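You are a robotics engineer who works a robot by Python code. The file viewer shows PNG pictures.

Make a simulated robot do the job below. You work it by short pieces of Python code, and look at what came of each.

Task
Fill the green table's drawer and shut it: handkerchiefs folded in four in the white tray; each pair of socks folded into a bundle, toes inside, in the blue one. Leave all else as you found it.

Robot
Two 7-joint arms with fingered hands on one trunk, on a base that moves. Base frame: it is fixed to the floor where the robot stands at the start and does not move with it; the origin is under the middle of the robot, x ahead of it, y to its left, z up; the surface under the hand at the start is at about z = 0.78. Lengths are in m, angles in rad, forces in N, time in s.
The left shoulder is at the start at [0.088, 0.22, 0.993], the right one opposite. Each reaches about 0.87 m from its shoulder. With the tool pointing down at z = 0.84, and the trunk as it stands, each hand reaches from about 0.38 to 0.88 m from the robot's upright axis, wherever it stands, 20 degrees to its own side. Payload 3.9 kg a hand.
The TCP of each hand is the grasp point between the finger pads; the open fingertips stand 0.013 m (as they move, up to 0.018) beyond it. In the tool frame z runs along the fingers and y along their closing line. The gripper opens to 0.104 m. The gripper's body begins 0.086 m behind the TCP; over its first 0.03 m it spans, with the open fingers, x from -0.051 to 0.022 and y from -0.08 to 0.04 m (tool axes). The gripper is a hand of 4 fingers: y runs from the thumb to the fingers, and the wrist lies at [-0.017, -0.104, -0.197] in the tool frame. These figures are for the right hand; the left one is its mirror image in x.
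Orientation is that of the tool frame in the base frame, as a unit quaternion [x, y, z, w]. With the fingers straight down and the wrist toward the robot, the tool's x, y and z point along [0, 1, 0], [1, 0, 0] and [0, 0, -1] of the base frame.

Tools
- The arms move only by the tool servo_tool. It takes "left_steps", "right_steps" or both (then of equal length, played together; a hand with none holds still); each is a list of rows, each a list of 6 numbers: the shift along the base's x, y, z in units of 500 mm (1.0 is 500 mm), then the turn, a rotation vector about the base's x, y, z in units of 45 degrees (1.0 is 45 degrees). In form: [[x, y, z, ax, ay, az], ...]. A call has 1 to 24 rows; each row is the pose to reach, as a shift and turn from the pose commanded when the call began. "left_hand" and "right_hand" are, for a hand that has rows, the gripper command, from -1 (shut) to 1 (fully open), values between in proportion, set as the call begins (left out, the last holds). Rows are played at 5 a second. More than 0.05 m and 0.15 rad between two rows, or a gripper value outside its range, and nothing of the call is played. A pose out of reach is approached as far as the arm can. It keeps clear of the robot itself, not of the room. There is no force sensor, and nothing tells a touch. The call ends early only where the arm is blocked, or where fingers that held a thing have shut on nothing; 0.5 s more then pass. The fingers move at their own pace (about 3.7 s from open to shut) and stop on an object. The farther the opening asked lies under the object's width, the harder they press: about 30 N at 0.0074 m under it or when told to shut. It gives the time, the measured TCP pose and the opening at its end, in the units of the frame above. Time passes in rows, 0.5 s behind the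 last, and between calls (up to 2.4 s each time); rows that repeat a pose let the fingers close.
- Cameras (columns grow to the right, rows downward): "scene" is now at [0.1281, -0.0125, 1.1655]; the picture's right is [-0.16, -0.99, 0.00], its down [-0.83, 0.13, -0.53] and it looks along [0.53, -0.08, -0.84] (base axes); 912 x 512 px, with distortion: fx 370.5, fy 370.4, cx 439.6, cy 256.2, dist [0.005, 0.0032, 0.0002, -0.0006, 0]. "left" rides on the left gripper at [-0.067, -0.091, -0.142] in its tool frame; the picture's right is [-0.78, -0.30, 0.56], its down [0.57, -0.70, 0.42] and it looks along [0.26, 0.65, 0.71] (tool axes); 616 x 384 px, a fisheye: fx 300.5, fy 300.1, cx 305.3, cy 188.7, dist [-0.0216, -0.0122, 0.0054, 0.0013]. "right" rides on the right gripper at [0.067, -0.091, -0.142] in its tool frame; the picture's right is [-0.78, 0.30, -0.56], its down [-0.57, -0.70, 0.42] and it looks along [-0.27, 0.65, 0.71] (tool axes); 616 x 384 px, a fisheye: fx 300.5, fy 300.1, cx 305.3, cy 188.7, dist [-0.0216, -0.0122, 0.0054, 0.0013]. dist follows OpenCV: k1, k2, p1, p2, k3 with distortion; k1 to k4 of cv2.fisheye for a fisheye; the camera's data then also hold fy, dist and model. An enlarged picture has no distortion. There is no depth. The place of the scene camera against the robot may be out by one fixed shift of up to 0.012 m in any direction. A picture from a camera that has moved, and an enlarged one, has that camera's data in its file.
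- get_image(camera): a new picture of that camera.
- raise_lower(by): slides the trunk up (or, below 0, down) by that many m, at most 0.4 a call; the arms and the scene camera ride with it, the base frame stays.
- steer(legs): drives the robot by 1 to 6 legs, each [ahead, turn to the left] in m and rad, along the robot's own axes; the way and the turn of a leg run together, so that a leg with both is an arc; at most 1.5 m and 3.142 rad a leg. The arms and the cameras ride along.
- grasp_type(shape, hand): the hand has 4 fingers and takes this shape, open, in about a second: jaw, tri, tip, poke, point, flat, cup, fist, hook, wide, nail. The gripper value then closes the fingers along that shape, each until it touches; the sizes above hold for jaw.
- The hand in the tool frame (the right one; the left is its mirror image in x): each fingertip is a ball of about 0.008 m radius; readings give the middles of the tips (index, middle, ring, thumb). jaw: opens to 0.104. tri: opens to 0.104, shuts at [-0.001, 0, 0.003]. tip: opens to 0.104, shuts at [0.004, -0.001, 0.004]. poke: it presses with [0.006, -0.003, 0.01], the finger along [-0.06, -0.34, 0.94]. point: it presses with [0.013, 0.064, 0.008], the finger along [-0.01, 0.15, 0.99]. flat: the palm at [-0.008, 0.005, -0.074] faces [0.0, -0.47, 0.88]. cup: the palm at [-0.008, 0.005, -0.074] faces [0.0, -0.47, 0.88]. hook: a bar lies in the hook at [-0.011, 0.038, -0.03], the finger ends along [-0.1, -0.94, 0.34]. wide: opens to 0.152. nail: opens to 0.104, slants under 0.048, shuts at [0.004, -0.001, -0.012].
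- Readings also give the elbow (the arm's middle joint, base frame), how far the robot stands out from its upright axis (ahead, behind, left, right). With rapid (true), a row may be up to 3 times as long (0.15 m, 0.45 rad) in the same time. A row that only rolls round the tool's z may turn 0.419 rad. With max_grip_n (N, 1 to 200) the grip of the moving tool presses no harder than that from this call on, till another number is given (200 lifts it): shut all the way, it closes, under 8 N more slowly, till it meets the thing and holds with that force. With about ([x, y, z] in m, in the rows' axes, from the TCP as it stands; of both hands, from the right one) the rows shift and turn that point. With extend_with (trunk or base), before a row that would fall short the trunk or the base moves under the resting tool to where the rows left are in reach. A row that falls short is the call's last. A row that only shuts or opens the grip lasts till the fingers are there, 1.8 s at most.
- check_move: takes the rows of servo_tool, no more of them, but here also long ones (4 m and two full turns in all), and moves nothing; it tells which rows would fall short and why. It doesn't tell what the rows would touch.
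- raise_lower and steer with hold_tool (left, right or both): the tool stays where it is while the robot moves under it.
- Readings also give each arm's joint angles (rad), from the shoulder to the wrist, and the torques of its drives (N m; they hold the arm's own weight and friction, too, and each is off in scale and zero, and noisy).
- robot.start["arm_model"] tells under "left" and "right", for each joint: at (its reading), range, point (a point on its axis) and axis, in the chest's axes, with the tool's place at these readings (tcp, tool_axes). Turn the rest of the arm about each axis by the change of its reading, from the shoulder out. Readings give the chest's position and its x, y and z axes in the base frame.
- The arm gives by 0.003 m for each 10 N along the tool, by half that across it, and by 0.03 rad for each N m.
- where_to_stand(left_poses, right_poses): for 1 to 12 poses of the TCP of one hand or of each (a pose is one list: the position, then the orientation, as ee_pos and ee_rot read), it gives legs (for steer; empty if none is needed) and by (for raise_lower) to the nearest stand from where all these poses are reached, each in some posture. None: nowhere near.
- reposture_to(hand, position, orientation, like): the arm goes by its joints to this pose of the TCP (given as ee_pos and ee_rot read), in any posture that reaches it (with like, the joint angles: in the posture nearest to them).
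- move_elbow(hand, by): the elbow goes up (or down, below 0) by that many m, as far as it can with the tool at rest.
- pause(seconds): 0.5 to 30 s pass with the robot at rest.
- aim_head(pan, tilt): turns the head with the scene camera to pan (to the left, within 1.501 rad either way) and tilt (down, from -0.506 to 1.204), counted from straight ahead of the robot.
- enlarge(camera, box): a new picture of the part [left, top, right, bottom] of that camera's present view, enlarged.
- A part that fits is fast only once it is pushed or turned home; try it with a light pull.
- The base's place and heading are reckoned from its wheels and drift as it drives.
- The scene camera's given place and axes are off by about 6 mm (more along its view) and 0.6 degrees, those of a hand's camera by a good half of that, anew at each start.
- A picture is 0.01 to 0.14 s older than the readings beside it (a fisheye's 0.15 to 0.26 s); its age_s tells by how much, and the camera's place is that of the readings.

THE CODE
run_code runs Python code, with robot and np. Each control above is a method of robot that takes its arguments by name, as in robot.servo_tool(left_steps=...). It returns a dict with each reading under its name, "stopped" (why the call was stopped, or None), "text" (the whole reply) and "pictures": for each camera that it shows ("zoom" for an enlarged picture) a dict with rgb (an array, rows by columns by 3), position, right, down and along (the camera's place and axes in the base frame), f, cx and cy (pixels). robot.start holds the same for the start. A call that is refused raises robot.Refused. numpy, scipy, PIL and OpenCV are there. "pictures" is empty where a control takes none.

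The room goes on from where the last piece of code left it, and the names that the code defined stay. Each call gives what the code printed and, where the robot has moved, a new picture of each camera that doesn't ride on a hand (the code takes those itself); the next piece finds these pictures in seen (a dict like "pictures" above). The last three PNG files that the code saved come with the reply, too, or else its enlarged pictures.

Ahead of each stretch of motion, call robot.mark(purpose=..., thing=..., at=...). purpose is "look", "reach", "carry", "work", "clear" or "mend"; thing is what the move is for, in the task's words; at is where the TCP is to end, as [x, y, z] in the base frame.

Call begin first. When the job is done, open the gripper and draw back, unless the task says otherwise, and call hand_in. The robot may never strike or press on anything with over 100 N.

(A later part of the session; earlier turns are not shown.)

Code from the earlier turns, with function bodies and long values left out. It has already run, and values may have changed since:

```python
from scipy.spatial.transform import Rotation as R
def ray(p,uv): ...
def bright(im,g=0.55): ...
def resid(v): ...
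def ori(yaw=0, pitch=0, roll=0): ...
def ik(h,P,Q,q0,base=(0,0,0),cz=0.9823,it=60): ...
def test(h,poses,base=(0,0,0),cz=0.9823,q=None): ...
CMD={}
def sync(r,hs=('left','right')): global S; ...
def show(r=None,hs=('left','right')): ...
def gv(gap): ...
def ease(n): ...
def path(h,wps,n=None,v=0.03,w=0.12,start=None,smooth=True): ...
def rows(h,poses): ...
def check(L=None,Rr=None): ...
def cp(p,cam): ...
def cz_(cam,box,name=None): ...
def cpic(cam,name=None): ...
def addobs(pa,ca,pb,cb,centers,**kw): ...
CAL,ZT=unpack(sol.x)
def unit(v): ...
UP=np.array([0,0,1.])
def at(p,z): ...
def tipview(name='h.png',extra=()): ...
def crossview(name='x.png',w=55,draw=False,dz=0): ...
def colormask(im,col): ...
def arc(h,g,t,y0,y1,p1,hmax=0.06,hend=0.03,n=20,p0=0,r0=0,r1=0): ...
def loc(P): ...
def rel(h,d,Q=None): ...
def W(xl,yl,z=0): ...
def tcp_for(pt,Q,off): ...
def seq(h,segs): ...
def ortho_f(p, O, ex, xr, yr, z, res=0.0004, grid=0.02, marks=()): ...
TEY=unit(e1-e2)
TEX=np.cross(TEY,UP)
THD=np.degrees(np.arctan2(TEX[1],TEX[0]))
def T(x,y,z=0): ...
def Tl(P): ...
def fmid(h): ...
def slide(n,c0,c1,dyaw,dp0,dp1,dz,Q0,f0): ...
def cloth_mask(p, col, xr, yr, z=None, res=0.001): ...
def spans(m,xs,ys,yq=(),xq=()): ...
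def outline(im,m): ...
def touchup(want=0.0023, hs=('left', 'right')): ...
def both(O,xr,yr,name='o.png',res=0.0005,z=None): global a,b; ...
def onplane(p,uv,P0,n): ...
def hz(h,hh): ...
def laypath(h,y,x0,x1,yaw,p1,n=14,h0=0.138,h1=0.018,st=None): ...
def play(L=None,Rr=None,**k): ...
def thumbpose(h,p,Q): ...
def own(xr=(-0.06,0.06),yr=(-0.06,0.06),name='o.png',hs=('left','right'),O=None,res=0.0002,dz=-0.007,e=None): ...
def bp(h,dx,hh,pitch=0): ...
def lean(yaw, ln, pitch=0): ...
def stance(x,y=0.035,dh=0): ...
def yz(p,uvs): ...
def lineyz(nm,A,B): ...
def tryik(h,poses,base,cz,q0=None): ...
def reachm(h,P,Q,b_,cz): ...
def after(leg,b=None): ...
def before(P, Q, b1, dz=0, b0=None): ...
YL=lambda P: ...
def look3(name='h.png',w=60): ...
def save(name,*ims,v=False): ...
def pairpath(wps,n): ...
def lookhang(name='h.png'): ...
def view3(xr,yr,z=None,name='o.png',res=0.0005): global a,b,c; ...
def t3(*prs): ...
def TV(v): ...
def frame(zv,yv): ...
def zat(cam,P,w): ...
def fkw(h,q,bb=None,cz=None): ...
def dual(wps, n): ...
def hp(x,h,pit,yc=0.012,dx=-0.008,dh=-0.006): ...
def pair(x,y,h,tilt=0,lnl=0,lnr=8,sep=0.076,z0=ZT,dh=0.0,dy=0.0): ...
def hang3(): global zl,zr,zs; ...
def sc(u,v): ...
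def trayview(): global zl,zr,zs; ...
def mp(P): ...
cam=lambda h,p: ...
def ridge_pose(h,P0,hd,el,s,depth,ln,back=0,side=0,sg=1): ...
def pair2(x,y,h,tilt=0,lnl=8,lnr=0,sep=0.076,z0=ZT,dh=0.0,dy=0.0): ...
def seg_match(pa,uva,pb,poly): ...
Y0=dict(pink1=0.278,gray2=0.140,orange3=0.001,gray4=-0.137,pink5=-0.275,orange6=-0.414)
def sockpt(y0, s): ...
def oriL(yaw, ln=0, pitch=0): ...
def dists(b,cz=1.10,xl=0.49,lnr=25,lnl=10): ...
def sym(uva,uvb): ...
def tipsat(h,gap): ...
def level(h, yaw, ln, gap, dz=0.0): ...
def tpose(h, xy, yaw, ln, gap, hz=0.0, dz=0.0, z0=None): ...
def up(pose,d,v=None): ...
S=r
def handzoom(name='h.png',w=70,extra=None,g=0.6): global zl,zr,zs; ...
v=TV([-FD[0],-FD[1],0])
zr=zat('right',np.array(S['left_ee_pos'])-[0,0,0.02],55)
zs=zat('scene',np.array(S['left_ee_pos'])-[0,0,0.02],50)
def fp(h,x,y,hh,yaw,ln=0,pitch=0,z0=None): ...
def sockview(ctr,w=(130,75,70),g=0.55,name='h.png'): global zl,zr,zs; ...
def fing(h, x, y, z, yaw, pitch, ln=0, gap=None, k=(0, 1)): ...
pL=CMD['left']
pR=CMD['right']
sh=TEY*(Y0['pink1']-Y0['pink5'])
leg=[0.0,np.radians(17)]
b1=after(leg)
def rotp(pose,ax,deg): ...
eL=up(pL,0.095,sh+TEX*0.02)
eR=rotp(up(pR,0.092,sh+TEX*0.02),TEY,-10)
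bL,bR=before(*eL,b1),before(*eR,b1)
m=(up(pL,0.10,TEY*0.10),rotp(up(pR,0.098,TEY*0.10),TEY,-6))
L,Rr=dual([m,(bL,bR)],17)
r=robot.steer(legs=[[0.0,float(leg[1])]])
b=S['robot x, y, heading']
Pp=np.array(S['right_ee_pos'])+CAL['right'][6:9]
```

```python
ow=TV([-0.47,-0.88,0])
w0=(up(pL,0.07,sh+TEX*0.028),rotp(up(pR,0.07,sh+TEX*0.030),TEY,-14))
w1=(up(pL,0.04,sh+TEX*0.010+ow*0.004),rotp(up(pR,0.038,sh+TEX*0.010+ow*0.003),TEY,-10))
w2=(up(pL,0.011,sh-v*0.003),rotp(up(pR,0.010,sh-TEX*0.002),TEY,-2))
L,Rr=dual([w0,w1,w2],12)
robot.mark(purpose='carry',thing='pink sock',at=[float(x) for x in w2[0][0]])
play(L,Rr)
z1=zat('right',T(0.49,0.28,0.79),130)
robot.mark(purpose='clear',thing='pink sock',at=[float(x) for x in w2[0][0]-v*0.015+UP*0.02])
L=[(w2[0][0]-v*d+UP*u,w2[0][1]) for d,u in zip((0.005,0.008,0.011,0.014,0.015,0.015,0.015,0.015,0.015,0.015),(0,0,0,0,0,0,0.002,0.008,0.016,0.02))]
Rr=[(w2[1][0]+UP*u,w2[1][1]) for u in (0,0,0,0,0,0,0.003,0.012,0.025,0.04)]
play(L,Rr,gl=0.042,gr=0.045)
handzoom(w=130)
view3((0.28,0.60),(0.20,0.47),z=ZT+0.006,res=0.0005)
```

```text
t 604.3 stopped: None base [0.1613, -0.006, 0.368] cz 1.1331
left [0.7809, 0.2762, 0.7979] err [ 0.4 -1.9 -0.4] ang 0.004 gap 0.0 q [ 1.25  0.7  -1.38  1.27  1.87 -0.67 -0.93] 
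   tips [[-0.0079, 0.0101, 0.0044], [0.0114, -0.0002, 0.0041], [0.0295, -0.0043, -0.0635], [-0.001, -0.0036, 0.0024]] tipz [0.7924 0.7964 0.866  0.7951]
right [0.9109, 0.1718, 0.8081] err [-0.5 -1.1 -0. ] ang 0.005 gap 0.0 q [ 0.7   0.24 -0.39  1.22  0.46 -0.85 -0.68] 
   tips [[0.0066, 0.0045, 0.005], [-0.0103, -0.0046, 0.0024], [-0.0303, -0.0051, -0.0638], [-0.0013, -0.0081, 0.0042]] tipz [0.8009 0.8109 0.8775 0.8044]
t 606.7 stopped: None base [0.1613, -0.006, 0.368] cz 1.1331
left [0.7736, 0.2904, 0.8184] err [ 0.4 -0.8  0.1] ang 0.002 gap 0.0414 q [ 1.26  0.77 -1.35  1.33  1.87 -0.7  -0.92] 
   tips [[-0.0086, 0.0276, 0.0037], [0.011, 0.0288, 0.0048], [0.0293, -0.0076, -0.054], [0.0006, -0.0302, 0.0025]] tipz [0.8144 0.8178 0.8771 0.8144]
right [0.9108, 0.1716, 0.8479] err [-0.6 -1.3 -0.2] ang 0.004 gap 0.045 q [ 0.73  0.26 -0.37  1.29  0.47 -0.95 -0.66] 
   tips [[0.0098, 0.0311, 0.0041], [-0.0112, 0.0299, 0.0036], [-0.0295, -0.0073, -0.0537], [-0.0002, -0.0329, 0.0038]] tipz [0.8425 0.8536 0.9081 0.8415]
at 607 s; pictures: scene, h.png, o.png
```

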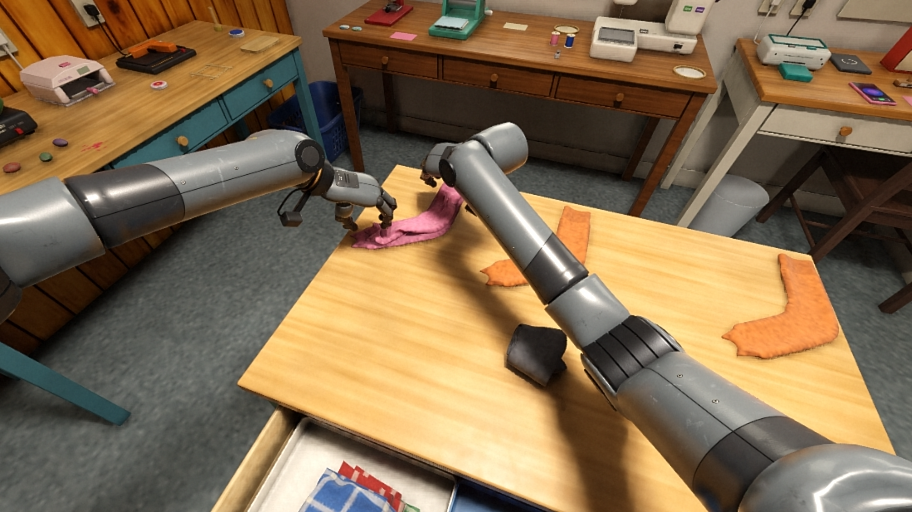

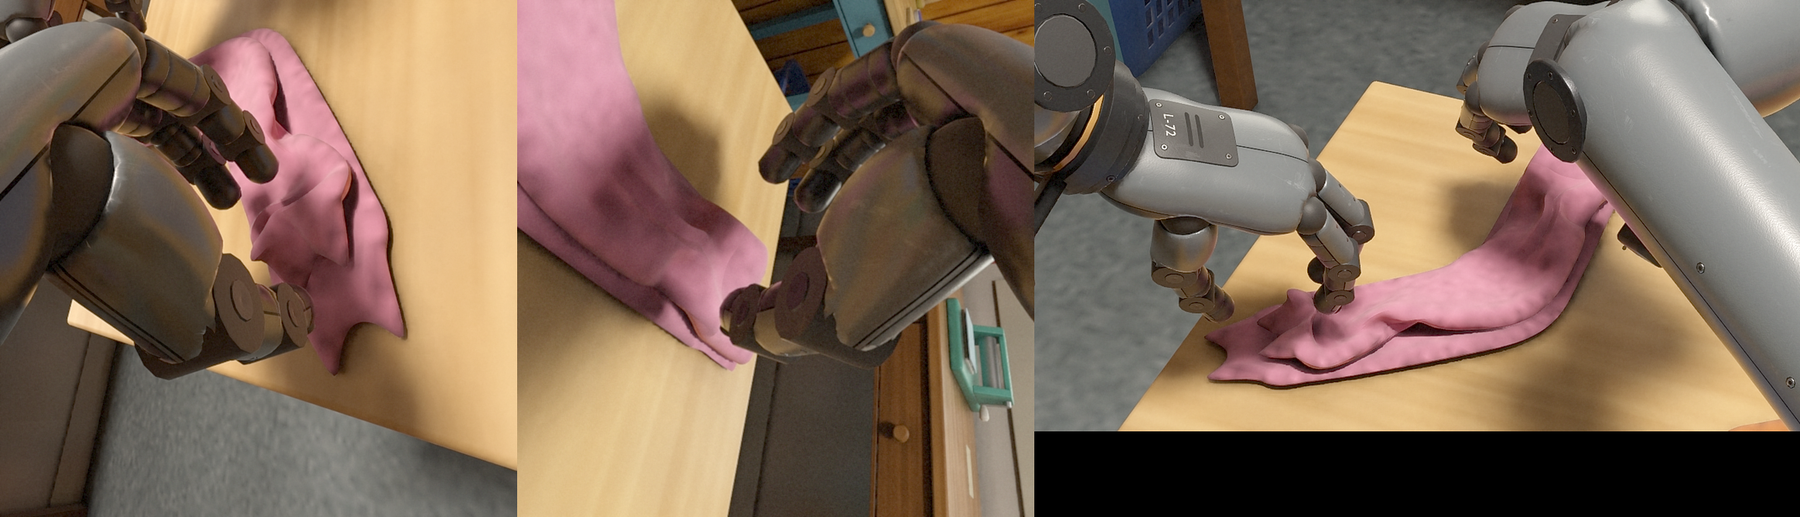

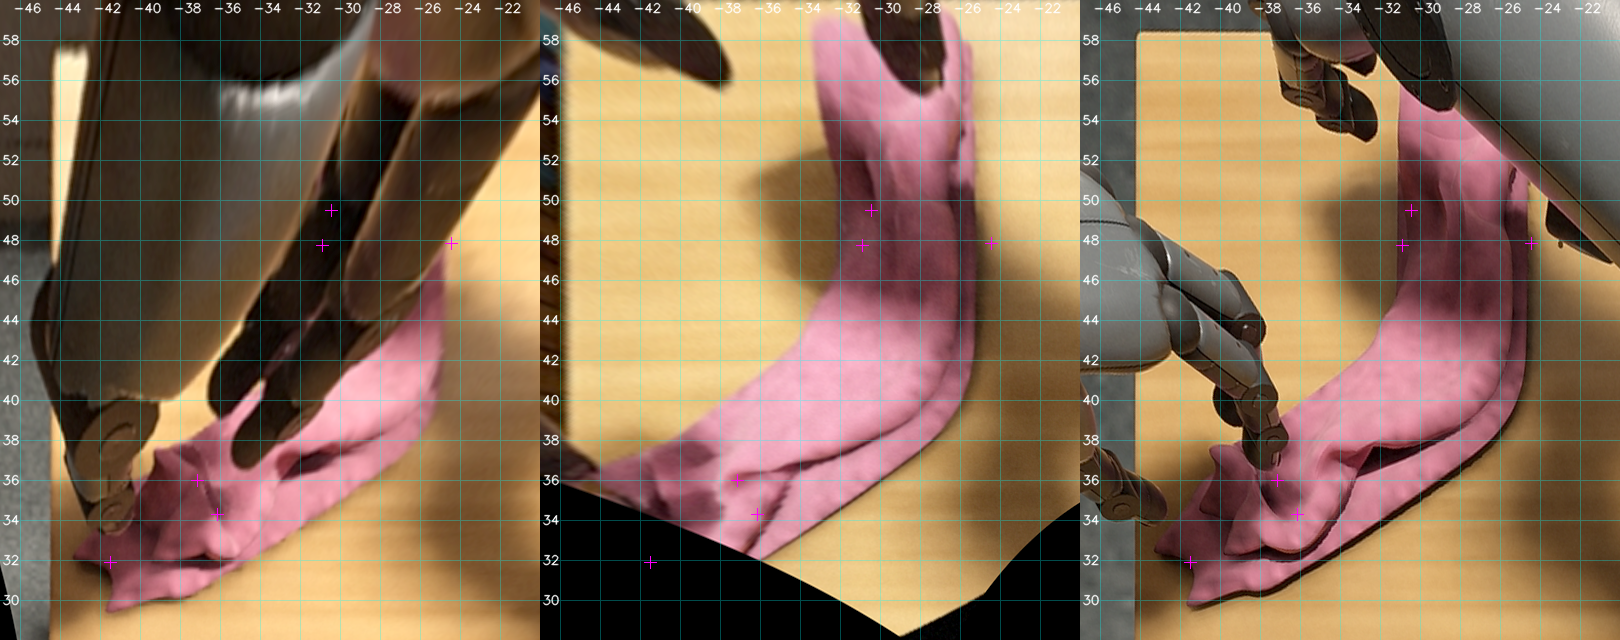

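```python
y0=Y0['pink1']
gL=tpose('left',sockpt(y0,0.047)+[-0.001,0.001],-56.5,6,0.046,hz=-0.002,dz=0.002)
b=S['robot x, y, heading']
print(reachm('left',gL[0]+v*0.019,gL[1],b,1.134))
PR,QR=CMD['right']
side=(T(0.27,0.0,0.90),oriL(72,-8,8))
Rr=path('right',[(PR+UP*0.035-TEX*0.02-TEY*0.04,QR),side],n=14)
L=path('left',[gL],n=6); L=L+[L[-1]]*8
check(L+[(gL[0]+v*0.019,gL[1])],Rr+[Rr[-1]])
robot.mark(purpose='reach',thing='pink socks',at=[float(x) for x in gL[0]])
play(L,Rr,gl=0.046)
handzoom(w=100,extra=np.array(S['left_ee_pos']))
```

```text
0.6049205182879956
every row is in reach
left fingertips at the last pose, as now bent (base frame): [[0.794, 0.24, 0.784], [0.811, 0.249, 0.786], [0.804, 0.29, 0.843], [0.774, 0.296, 0.782]]
right fingertips at the last pose, as now bent (base frame): [[0.681, -0.058, 0.899], [0.7, -0.067, 0.902], [0.694, -0.112, 0.956], [0.667, -0.12, 0.893]]
t 610.0 stopped: None base [0.1613, -0.006, 0.368] cz 1.1335
left [0.7784, 0.2858, 0.7894] err [ 0.2 -1.5  2.5] ang 0.005 gap 0.0472 q [ 1.22  0.62 -1.28  1.08  1.97 -0.84 -1.04] 
   tips [[-0.0105, 0.0314, 0.0032], [0.0107, 0.0303, 0.0044], [0.0293, -0.0076, -0.054], [-0.0002, -0.0319, 0.0017]] tipz [0.787  0.788  0.8456 0.7858]
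right [0.6779, -0.0904, 0.9004] err [-0.9 -1.1  0.4] ang 0.005 gap 0.045 q [-0.08  0.42  0.22  2.44  0.92 -1.6  -0.5 ] 
   tips [[0.0098, 0.0311, 0.0041], [-0.0112, 0.0299, 0.0036], [-0.0295, -0.0073, -0.0537], [-0.0002, -0.0329, 0.0038]] tipz [0.8995 0.9027 0.9561 0.892 ]
at 610 s; pictures: scene, h.png
```

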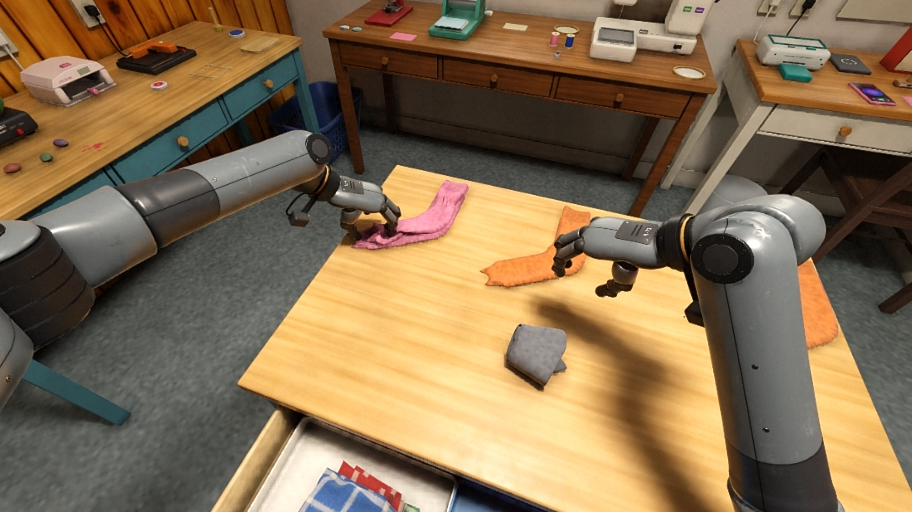

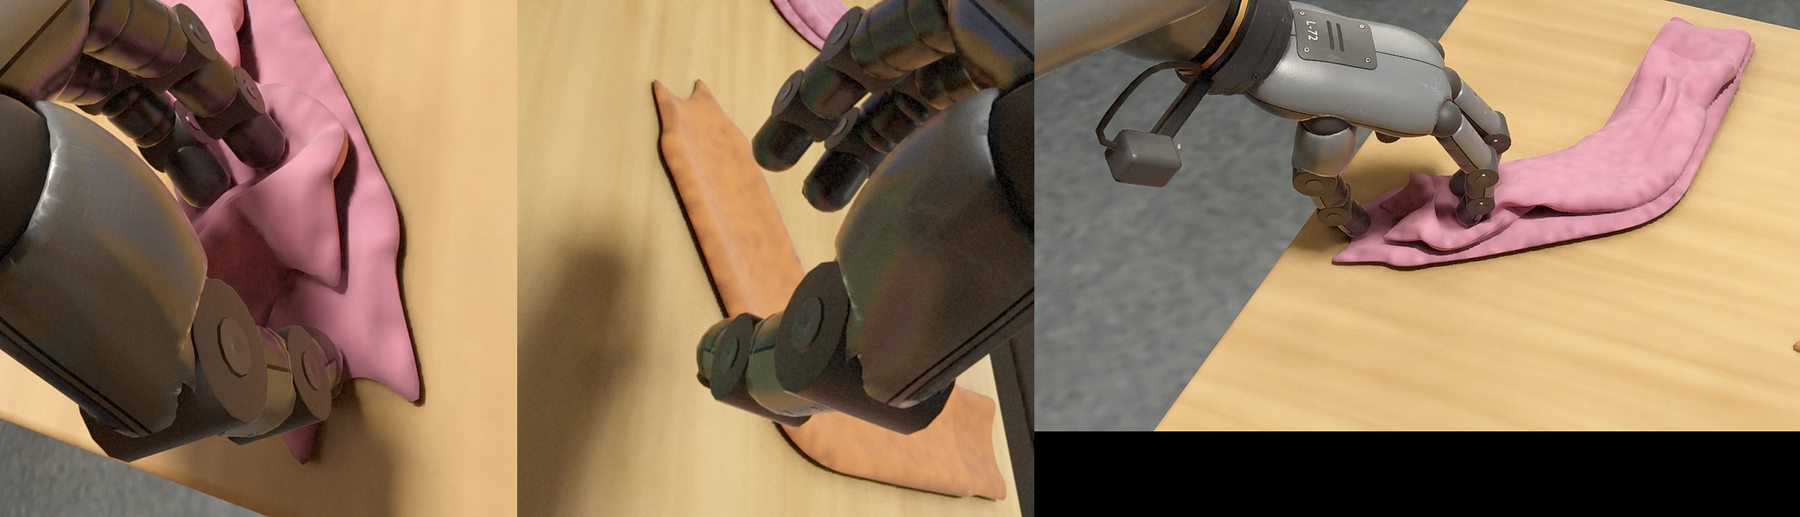

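```python
gL=up(gL,-0.001)
L=[(gL[0]+v*d,gL[1]) for d in (0.005,0.008,0.011,0.014,0.017,0.019,0.019,0.019,0.019,0.019,0.019)]
robot.mark(purpose='work',thing='pink socks',at=[float(x) for x in L[-1][0]+UP*0.05])
play(L,None,gl=0.0)
pL=CMD['left']
play(path('left',[up(pL,0.05,v*0.008-TEX*0.01)],n=5),None)
sockview(np.array(S['left_ee_pos'])-[0,0,0.02],w=(110,45,45),g=0.6)
```

```text
t 612.7 stopped: None base [0.1613, -0.006, 0.368] cz 1.1333
left [0.7888, 0.2675, 0.7904] err [ 1.4 -3.2  4.5] ang 0.006 gap 0.0 q [ 1.25  0.57 -1.3   1.03  1.98 -0.82 -1.03] 
   tips [[-0.007, 0.005, 0.0036], [0.0109, 0.0048, 0.0062], [0.0296, -0.0075, -0.0581], [0.0015, -0.0115, 0.0044]] tipz [0.7864 0.7858 0.8507 0.7854]
t 614.3 stopped: None base [0.1613, -0.006, 0.368] cz 1.1335
left [0.7822, 0.2628, 0.8359] err [ 0.9 -1.6 -0. ] ang 0.004 gap 0.0 q [ 1.3   0.67 -1.3   1.2   1.95 -0.84 -0.91] 
   tips [[-0.007, 0.005, 0.0036], [0.0108, 0.0045, 0.0052], [0.0301, -0.0039, -0.0638], [0.0015, -0.0115, 0.0044]] tipz [0.8319 0.8322 0.9022 0.831 ]
at 614 s; pictures: scene, h.png
```

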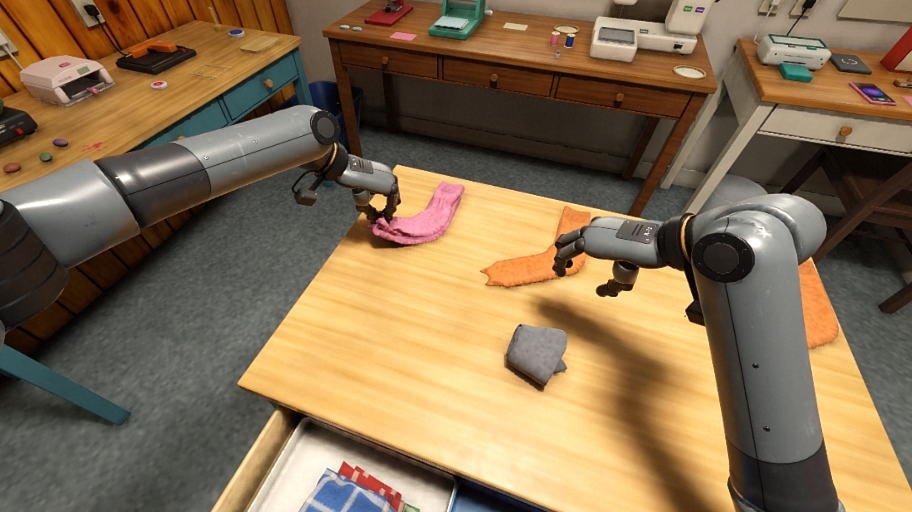

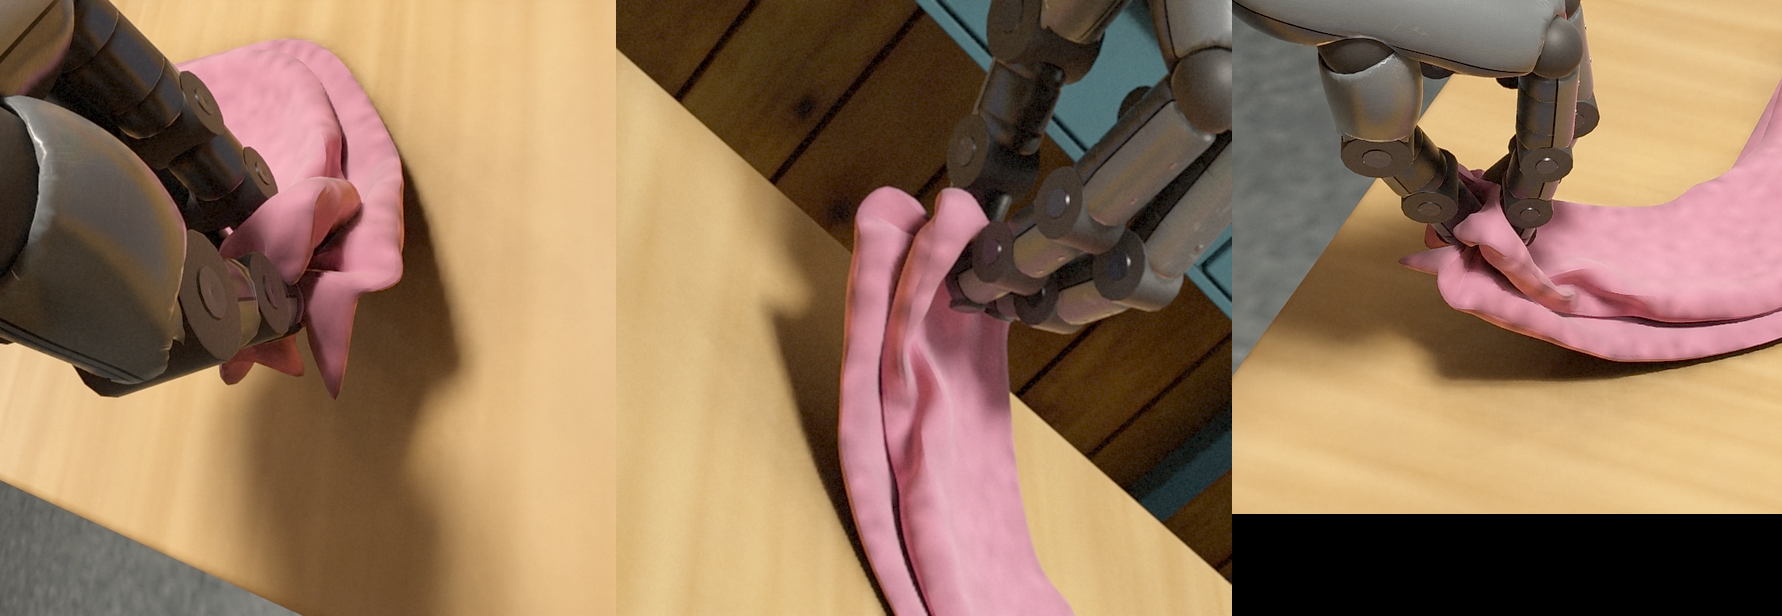

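```python
print(Tl(CMD['left'][0]))
L=path('left',[fp('left',0.28,0.33,0.085,-45,2,-3),fp('left',0.16,0.31,0.092,-37,0,-10),fp('left',0.055,0.295,0.094,-36,0,-14)],n=15)
L2=path('left',[fp('left',0.09,0.275,0.098,-26,0,-16),fp('left',0.135,0.26,0.075,-12,0,-19),fp('left',0.17,0.255,0.032,-3,0,-22)],n=9,start=L[-1])
check(L+L2,None)
robot.mark(purpose='carry',thing='pink socks',at=[float(x) for x in L[-1][0]])
play(L,None)
sockview(T(0.14,0.26,0.81),w=(130,80,75),g=0.6)
view3((0.0,0.32),(0.16,0.38),z=ZT+0.005,res=0.00055)
```

```text
[0.3443 0.3607]
every row is in reach
left fingertips at the last pose, as now bent (base frame): [[0.602, 0.161, 0.804], [0.603, 0.179, 0.804], [0.623, 0.195, 0.871], [0.587, 0.171, 0.811]]
t 618.7 stopped: None base [0.1613, -0.006, 0.368] cz 1.1339
left [0.4876, 0.2169, 0.8719] err [-0.1 -1.6  0.3] ang 0.005 gap 0.0 q [ 0.43  0.9  -0.65  2.48  1.01 -1.55  0.2 ] 
   tips [[-0.0067, 0.0039, 0.0043], [0.0112, 0.0033, 0.0054], [0.0301, -0.0039, -0.0638], [0.0013, -0.013, 0.0043]] tipz [0.8668 0.8659 0.9347 0.8709]
at 619 s; pictures: scene, h.png, o.png
```

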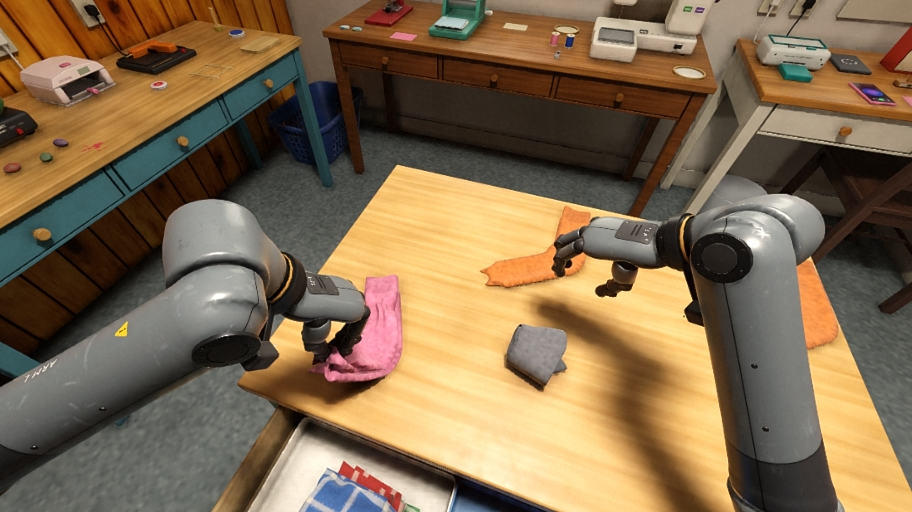

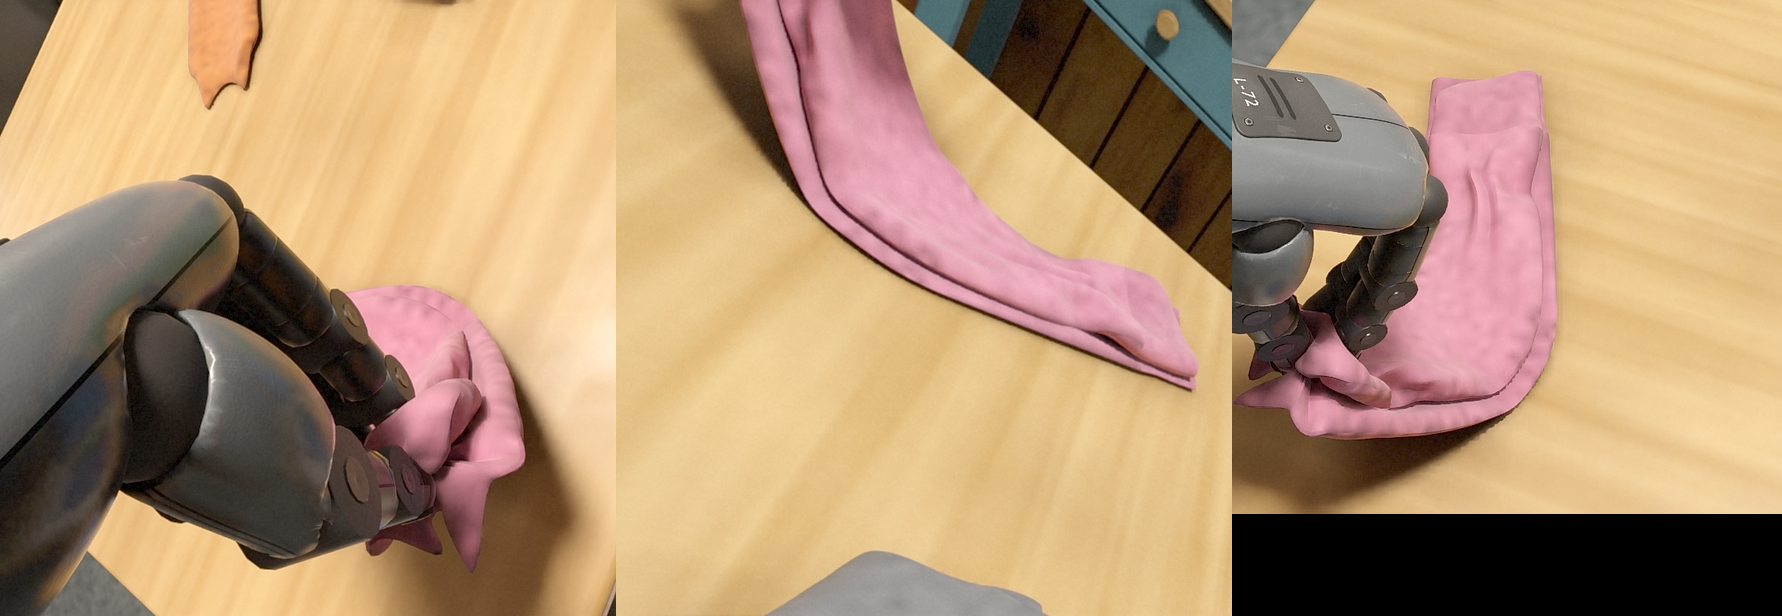

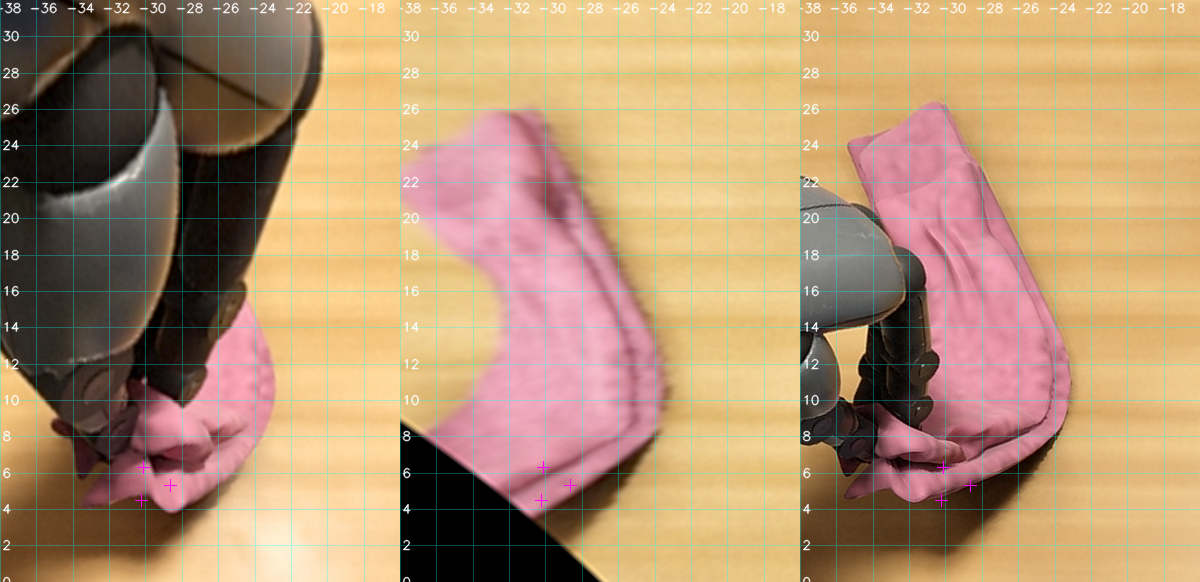

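```python
def lp(Bc,hd,s,t,hh,dyaw,pitch):
    a=np.radians(hd); p=np.array(Bc)+s*np.array([np.cos(a),np.sin(a)])+t*np.array([-np.sin(a),np.cos(a)])
    return fp('left',p[0],p[1],hh,hd+dyaw,0,pitch)
Bc=(0.105,0.266); hd=25
L=path('left',[lp(Bc,hd,0.0,0.018,0.098,-32,-14),lp(Bc,hd,0.045,0.002,0.073,-14,-18),lp(Bc,hd,0.078,-0.004,0.032,-3,-22)],n=14)
check(L,None)
robot.mark(purpose='work',thing='pink socks',at=[float(x) for x in L[-1][0]])
play(L,None)
sockview(T(0.17,0.295,0.795),w=(120,60,65),g=0.6)
view3((0.04,0.30),(0.18,0.40),z=ZT+0.008,res=0.0005)
```

```text
every row is in reach
left fingertips at the last pose, as now bent (base frame): [[0.614, 0.202, 0.805], [0.607, 0.219, 0.804], [0.62, 0.243, 0.871], [0.597, 0.205, 0.811]]
t 621.8 stopped: None base [0.1613, -0.006, 0.368] cz 1.1339
left [0.6107, 0.2081, 0.8097] err [ 1.  -1.1  0.1] ang 0.005 gap 0.0 q [ 0.65  0.52 -0.85  1.93  0.63 -1.73  1.05] 
   tips [[-0.0062, 0.0035, 0.0045], [0.0112, 0.0033, 0.0054], [0.0301, -0.0039, -0.0638], [0.0019, -0.0126, 0.0043]] tipz [0.8042 0.8035 0.8703 0.8105]
at 622 s; pictures: scene, h.png, o.png
```

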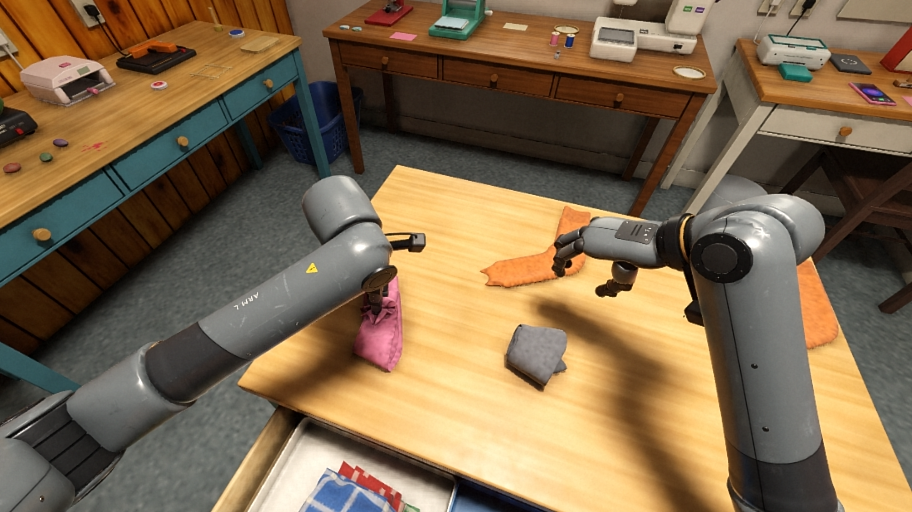

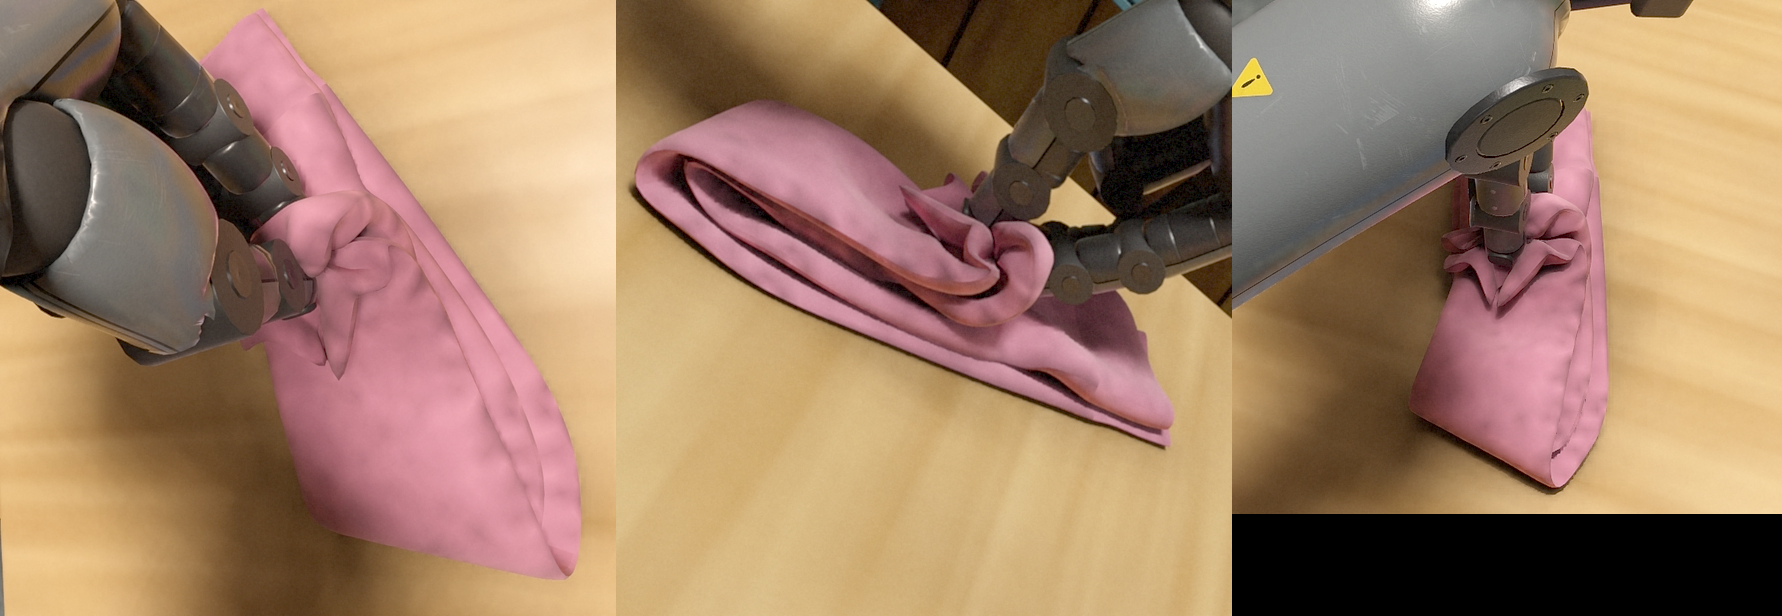

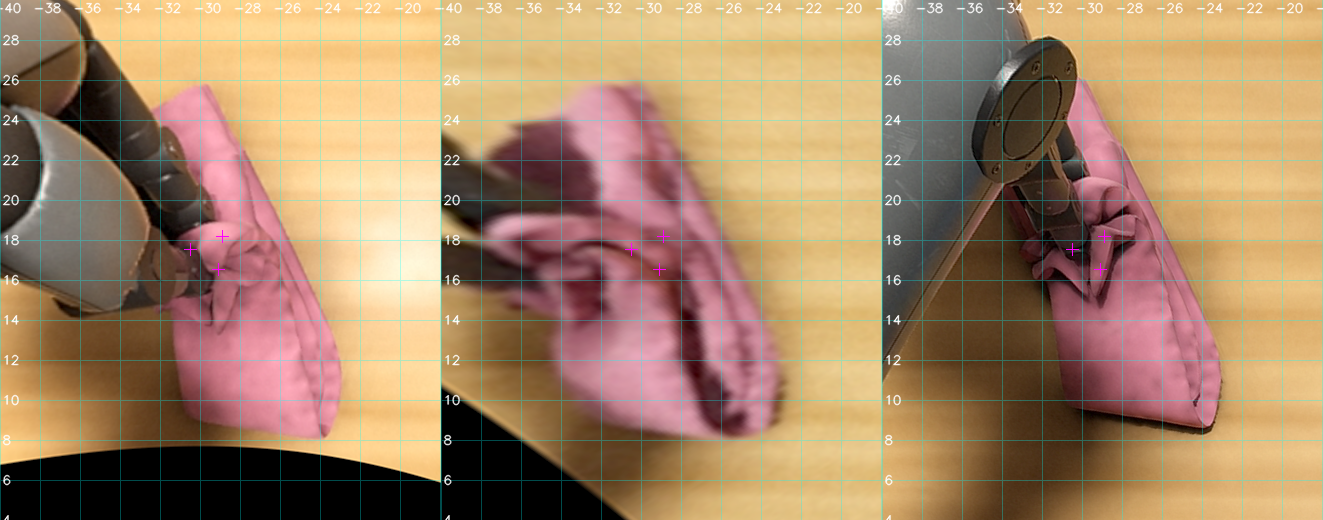

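```python
p1=lp(Bc,hd,0.076,-0.010,0.028,-4,-22)
play(path('left',[p1],n=2),None,quiet=True)
e=TV([np.cos(np.radians(hd)),np.sin(np.radians(hd)),0])
robot.mark(purpose='clear',thing='pink socks',at=[float(x) for x in T(0.10,0.27,ZT+0.068)])
L=[(p1[0]+UP*u+e*d,p1[1]) for u,d in ((0,0.001),(0,0.004),(0.001,0.009),(0.002,0.015),(0.005,0.021),(0.013,0.025))]
L+=path('left',[lp(Bc,hd,0.092,-0.01,0.066,-8,-14),fp('left',0.103,0.27,0.068,-6,0,-4)],n=9,start=L[-1])
play(L,None,gl=0.038)
sockview(T(0.17,0.295,0.795),w=(120,60,65),g=0.6)
view3((0.04,0.30),(0.18,0.40),z=ZT+0.010,res=0.0005)
```

```text
t 627.0 stopped: None base [0.1613, -0.006, 0.368] cz 1.1342
left [0.534, 0.1886, 0.8462] err [ 0.4 -1.2  0.6] ang 0.004 gap 0.0371 q [ 0.42  0.81 -0.89  2.43  0.46 -1.44  0.76] 
   tips [[-0.0094, 0.0264, 0.0041], [0.0105, 0.0262, 0.0038], [0.0296, -0.0072, -0.0539], [0.0005, -0.0279, 0.0031]] tipz [0.8403 0.8406 0.9005 0.845 ]
at 627 s; pictures: scene, h.png, o.png
```

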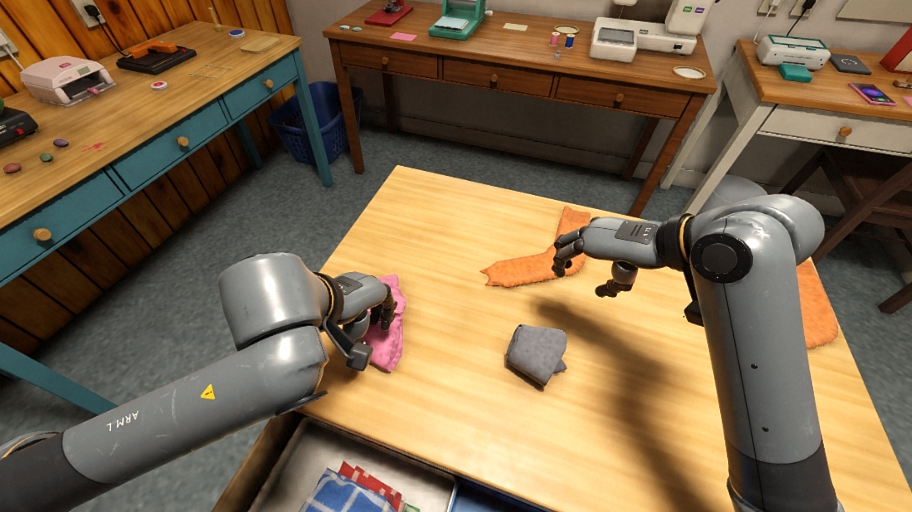

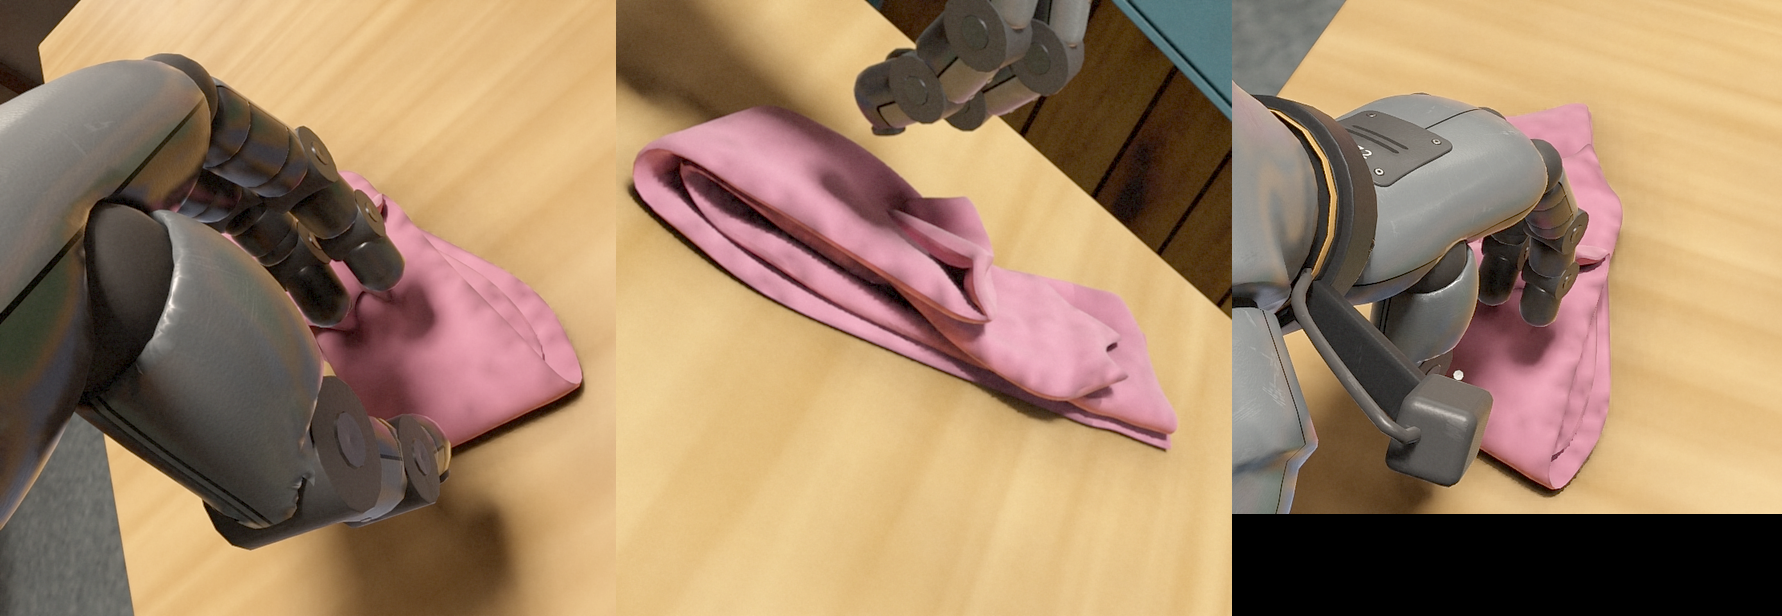

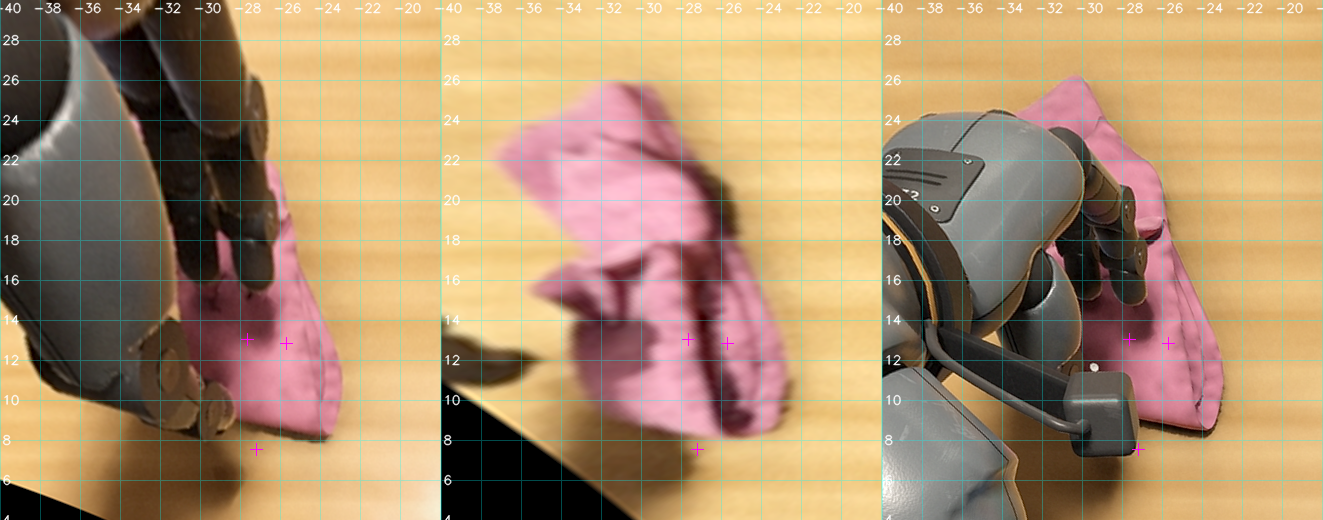

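```python
h2=-3; v2=TV([np.cos(np.radians(h2)),np.sin(np.radians(h2)),0])
gL=tpose('left',(0.101,0.271),h2,0,0.038,hz=0.0,dz=0.007)
robot.mark(purpose='reach',thing='pink socks',at=[float(x) for x in gL[0]])
play(path('left',[up(gL,0.025,-v2*0.002),gL],n=8),None,gl=0.038)
z1=zat('right',T(0.16,0.29,0.80),62)
robot.mark(purpose='work',thing='pink socks',at=[float(x) for x in gL[0]+UP*0.05+v2*0.03])
L=[(gL[0]+v2*d+UP*u,gL[1]) for d,u in zip((0.004,0.007,0.010,0.012,0.013,0.014,0.014,0.014,0.014),(0.001,0.002,0.002,0.002,0.002,0.002,0.002,0.002,0.002))]
play(L,None,gl=0.0)
z2=zat('right',T(0.16,0.29,0.80),62)
play(path('left',[fp('left',0.128,0.276,0.055,2,0,-8),fp('left',0.15,0.287,0.078,10,0,-20)],n=8),None)
z3=zat('right',T(0.175,0.295,0.815),62)
save('h.png',bright(z1['rgb'],0.6),bright(z2['rgb'],0.6),bright(z3['rgb'],0.6))
view3((0.06,0.30),(0.20,0.42),z=ZT+0.005,res=0.0005)
```

```text
t 629.1 stopped: None base [0.1613, -0.006, 0.368] cz 1.1343
left [0.5312, 0.189, 0.7934] err [ 0.  -1.5  2.5] ang 0.005 gap 0.0371 q [ 0.16  0.84 -0.97  2.37  0.02 -1.09  0.83] 
   tips [[-0.0094, 0.0264, 0.0041], [0.0112, 0.0259, 0.0042], [0.0296, -0.0072, -0.0539], [-0.0001, -0.0279, 0.0032]] tipz [0.7933 0.7931 0.8456 0.7861]
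t 631.4 stopped: None base [0.1613, -0.006, 0.368] cz 1.1334
left [0.545, 0.187, 0.795] err [-0.1 -1.6  2.1] ang 0.005 gap 0.0 q [ 0.21  0.82 -0.98  2.34  0.05 -1.1   0.83] 
   tips [[-0.007, 0.0047, 0.0047], [0.0109, 0.0039, 0.0034], [0.0304, -0.007, -0.0587], [0.0004, -0.0123, 0.0037]] tipz [0.791  0.7922 0.8521 0.7895]
t 633.5 stopped: None base [0.1613, -0.006, 0.368] cz 1.1337
left [0.5819, 0.202, 0.8559] err [ 0.2 -1.1  0.3] ang 0.005 gap 0.0 q [ 0.63  0.57 -0.79  2.12  0.69 -1.79  0.9 ] 
   tips [[-0.0068, 0.004, 0.005], [0.0109, 0.0039, 0.0034], [0.0305, -0.0039, -0.0642], [0.0004, -0.0123, 0.0037]] tipz [0.8498 0.8514 0.9176 0.8566]
at 634 s; pictures: scene, h.png, o.png
```

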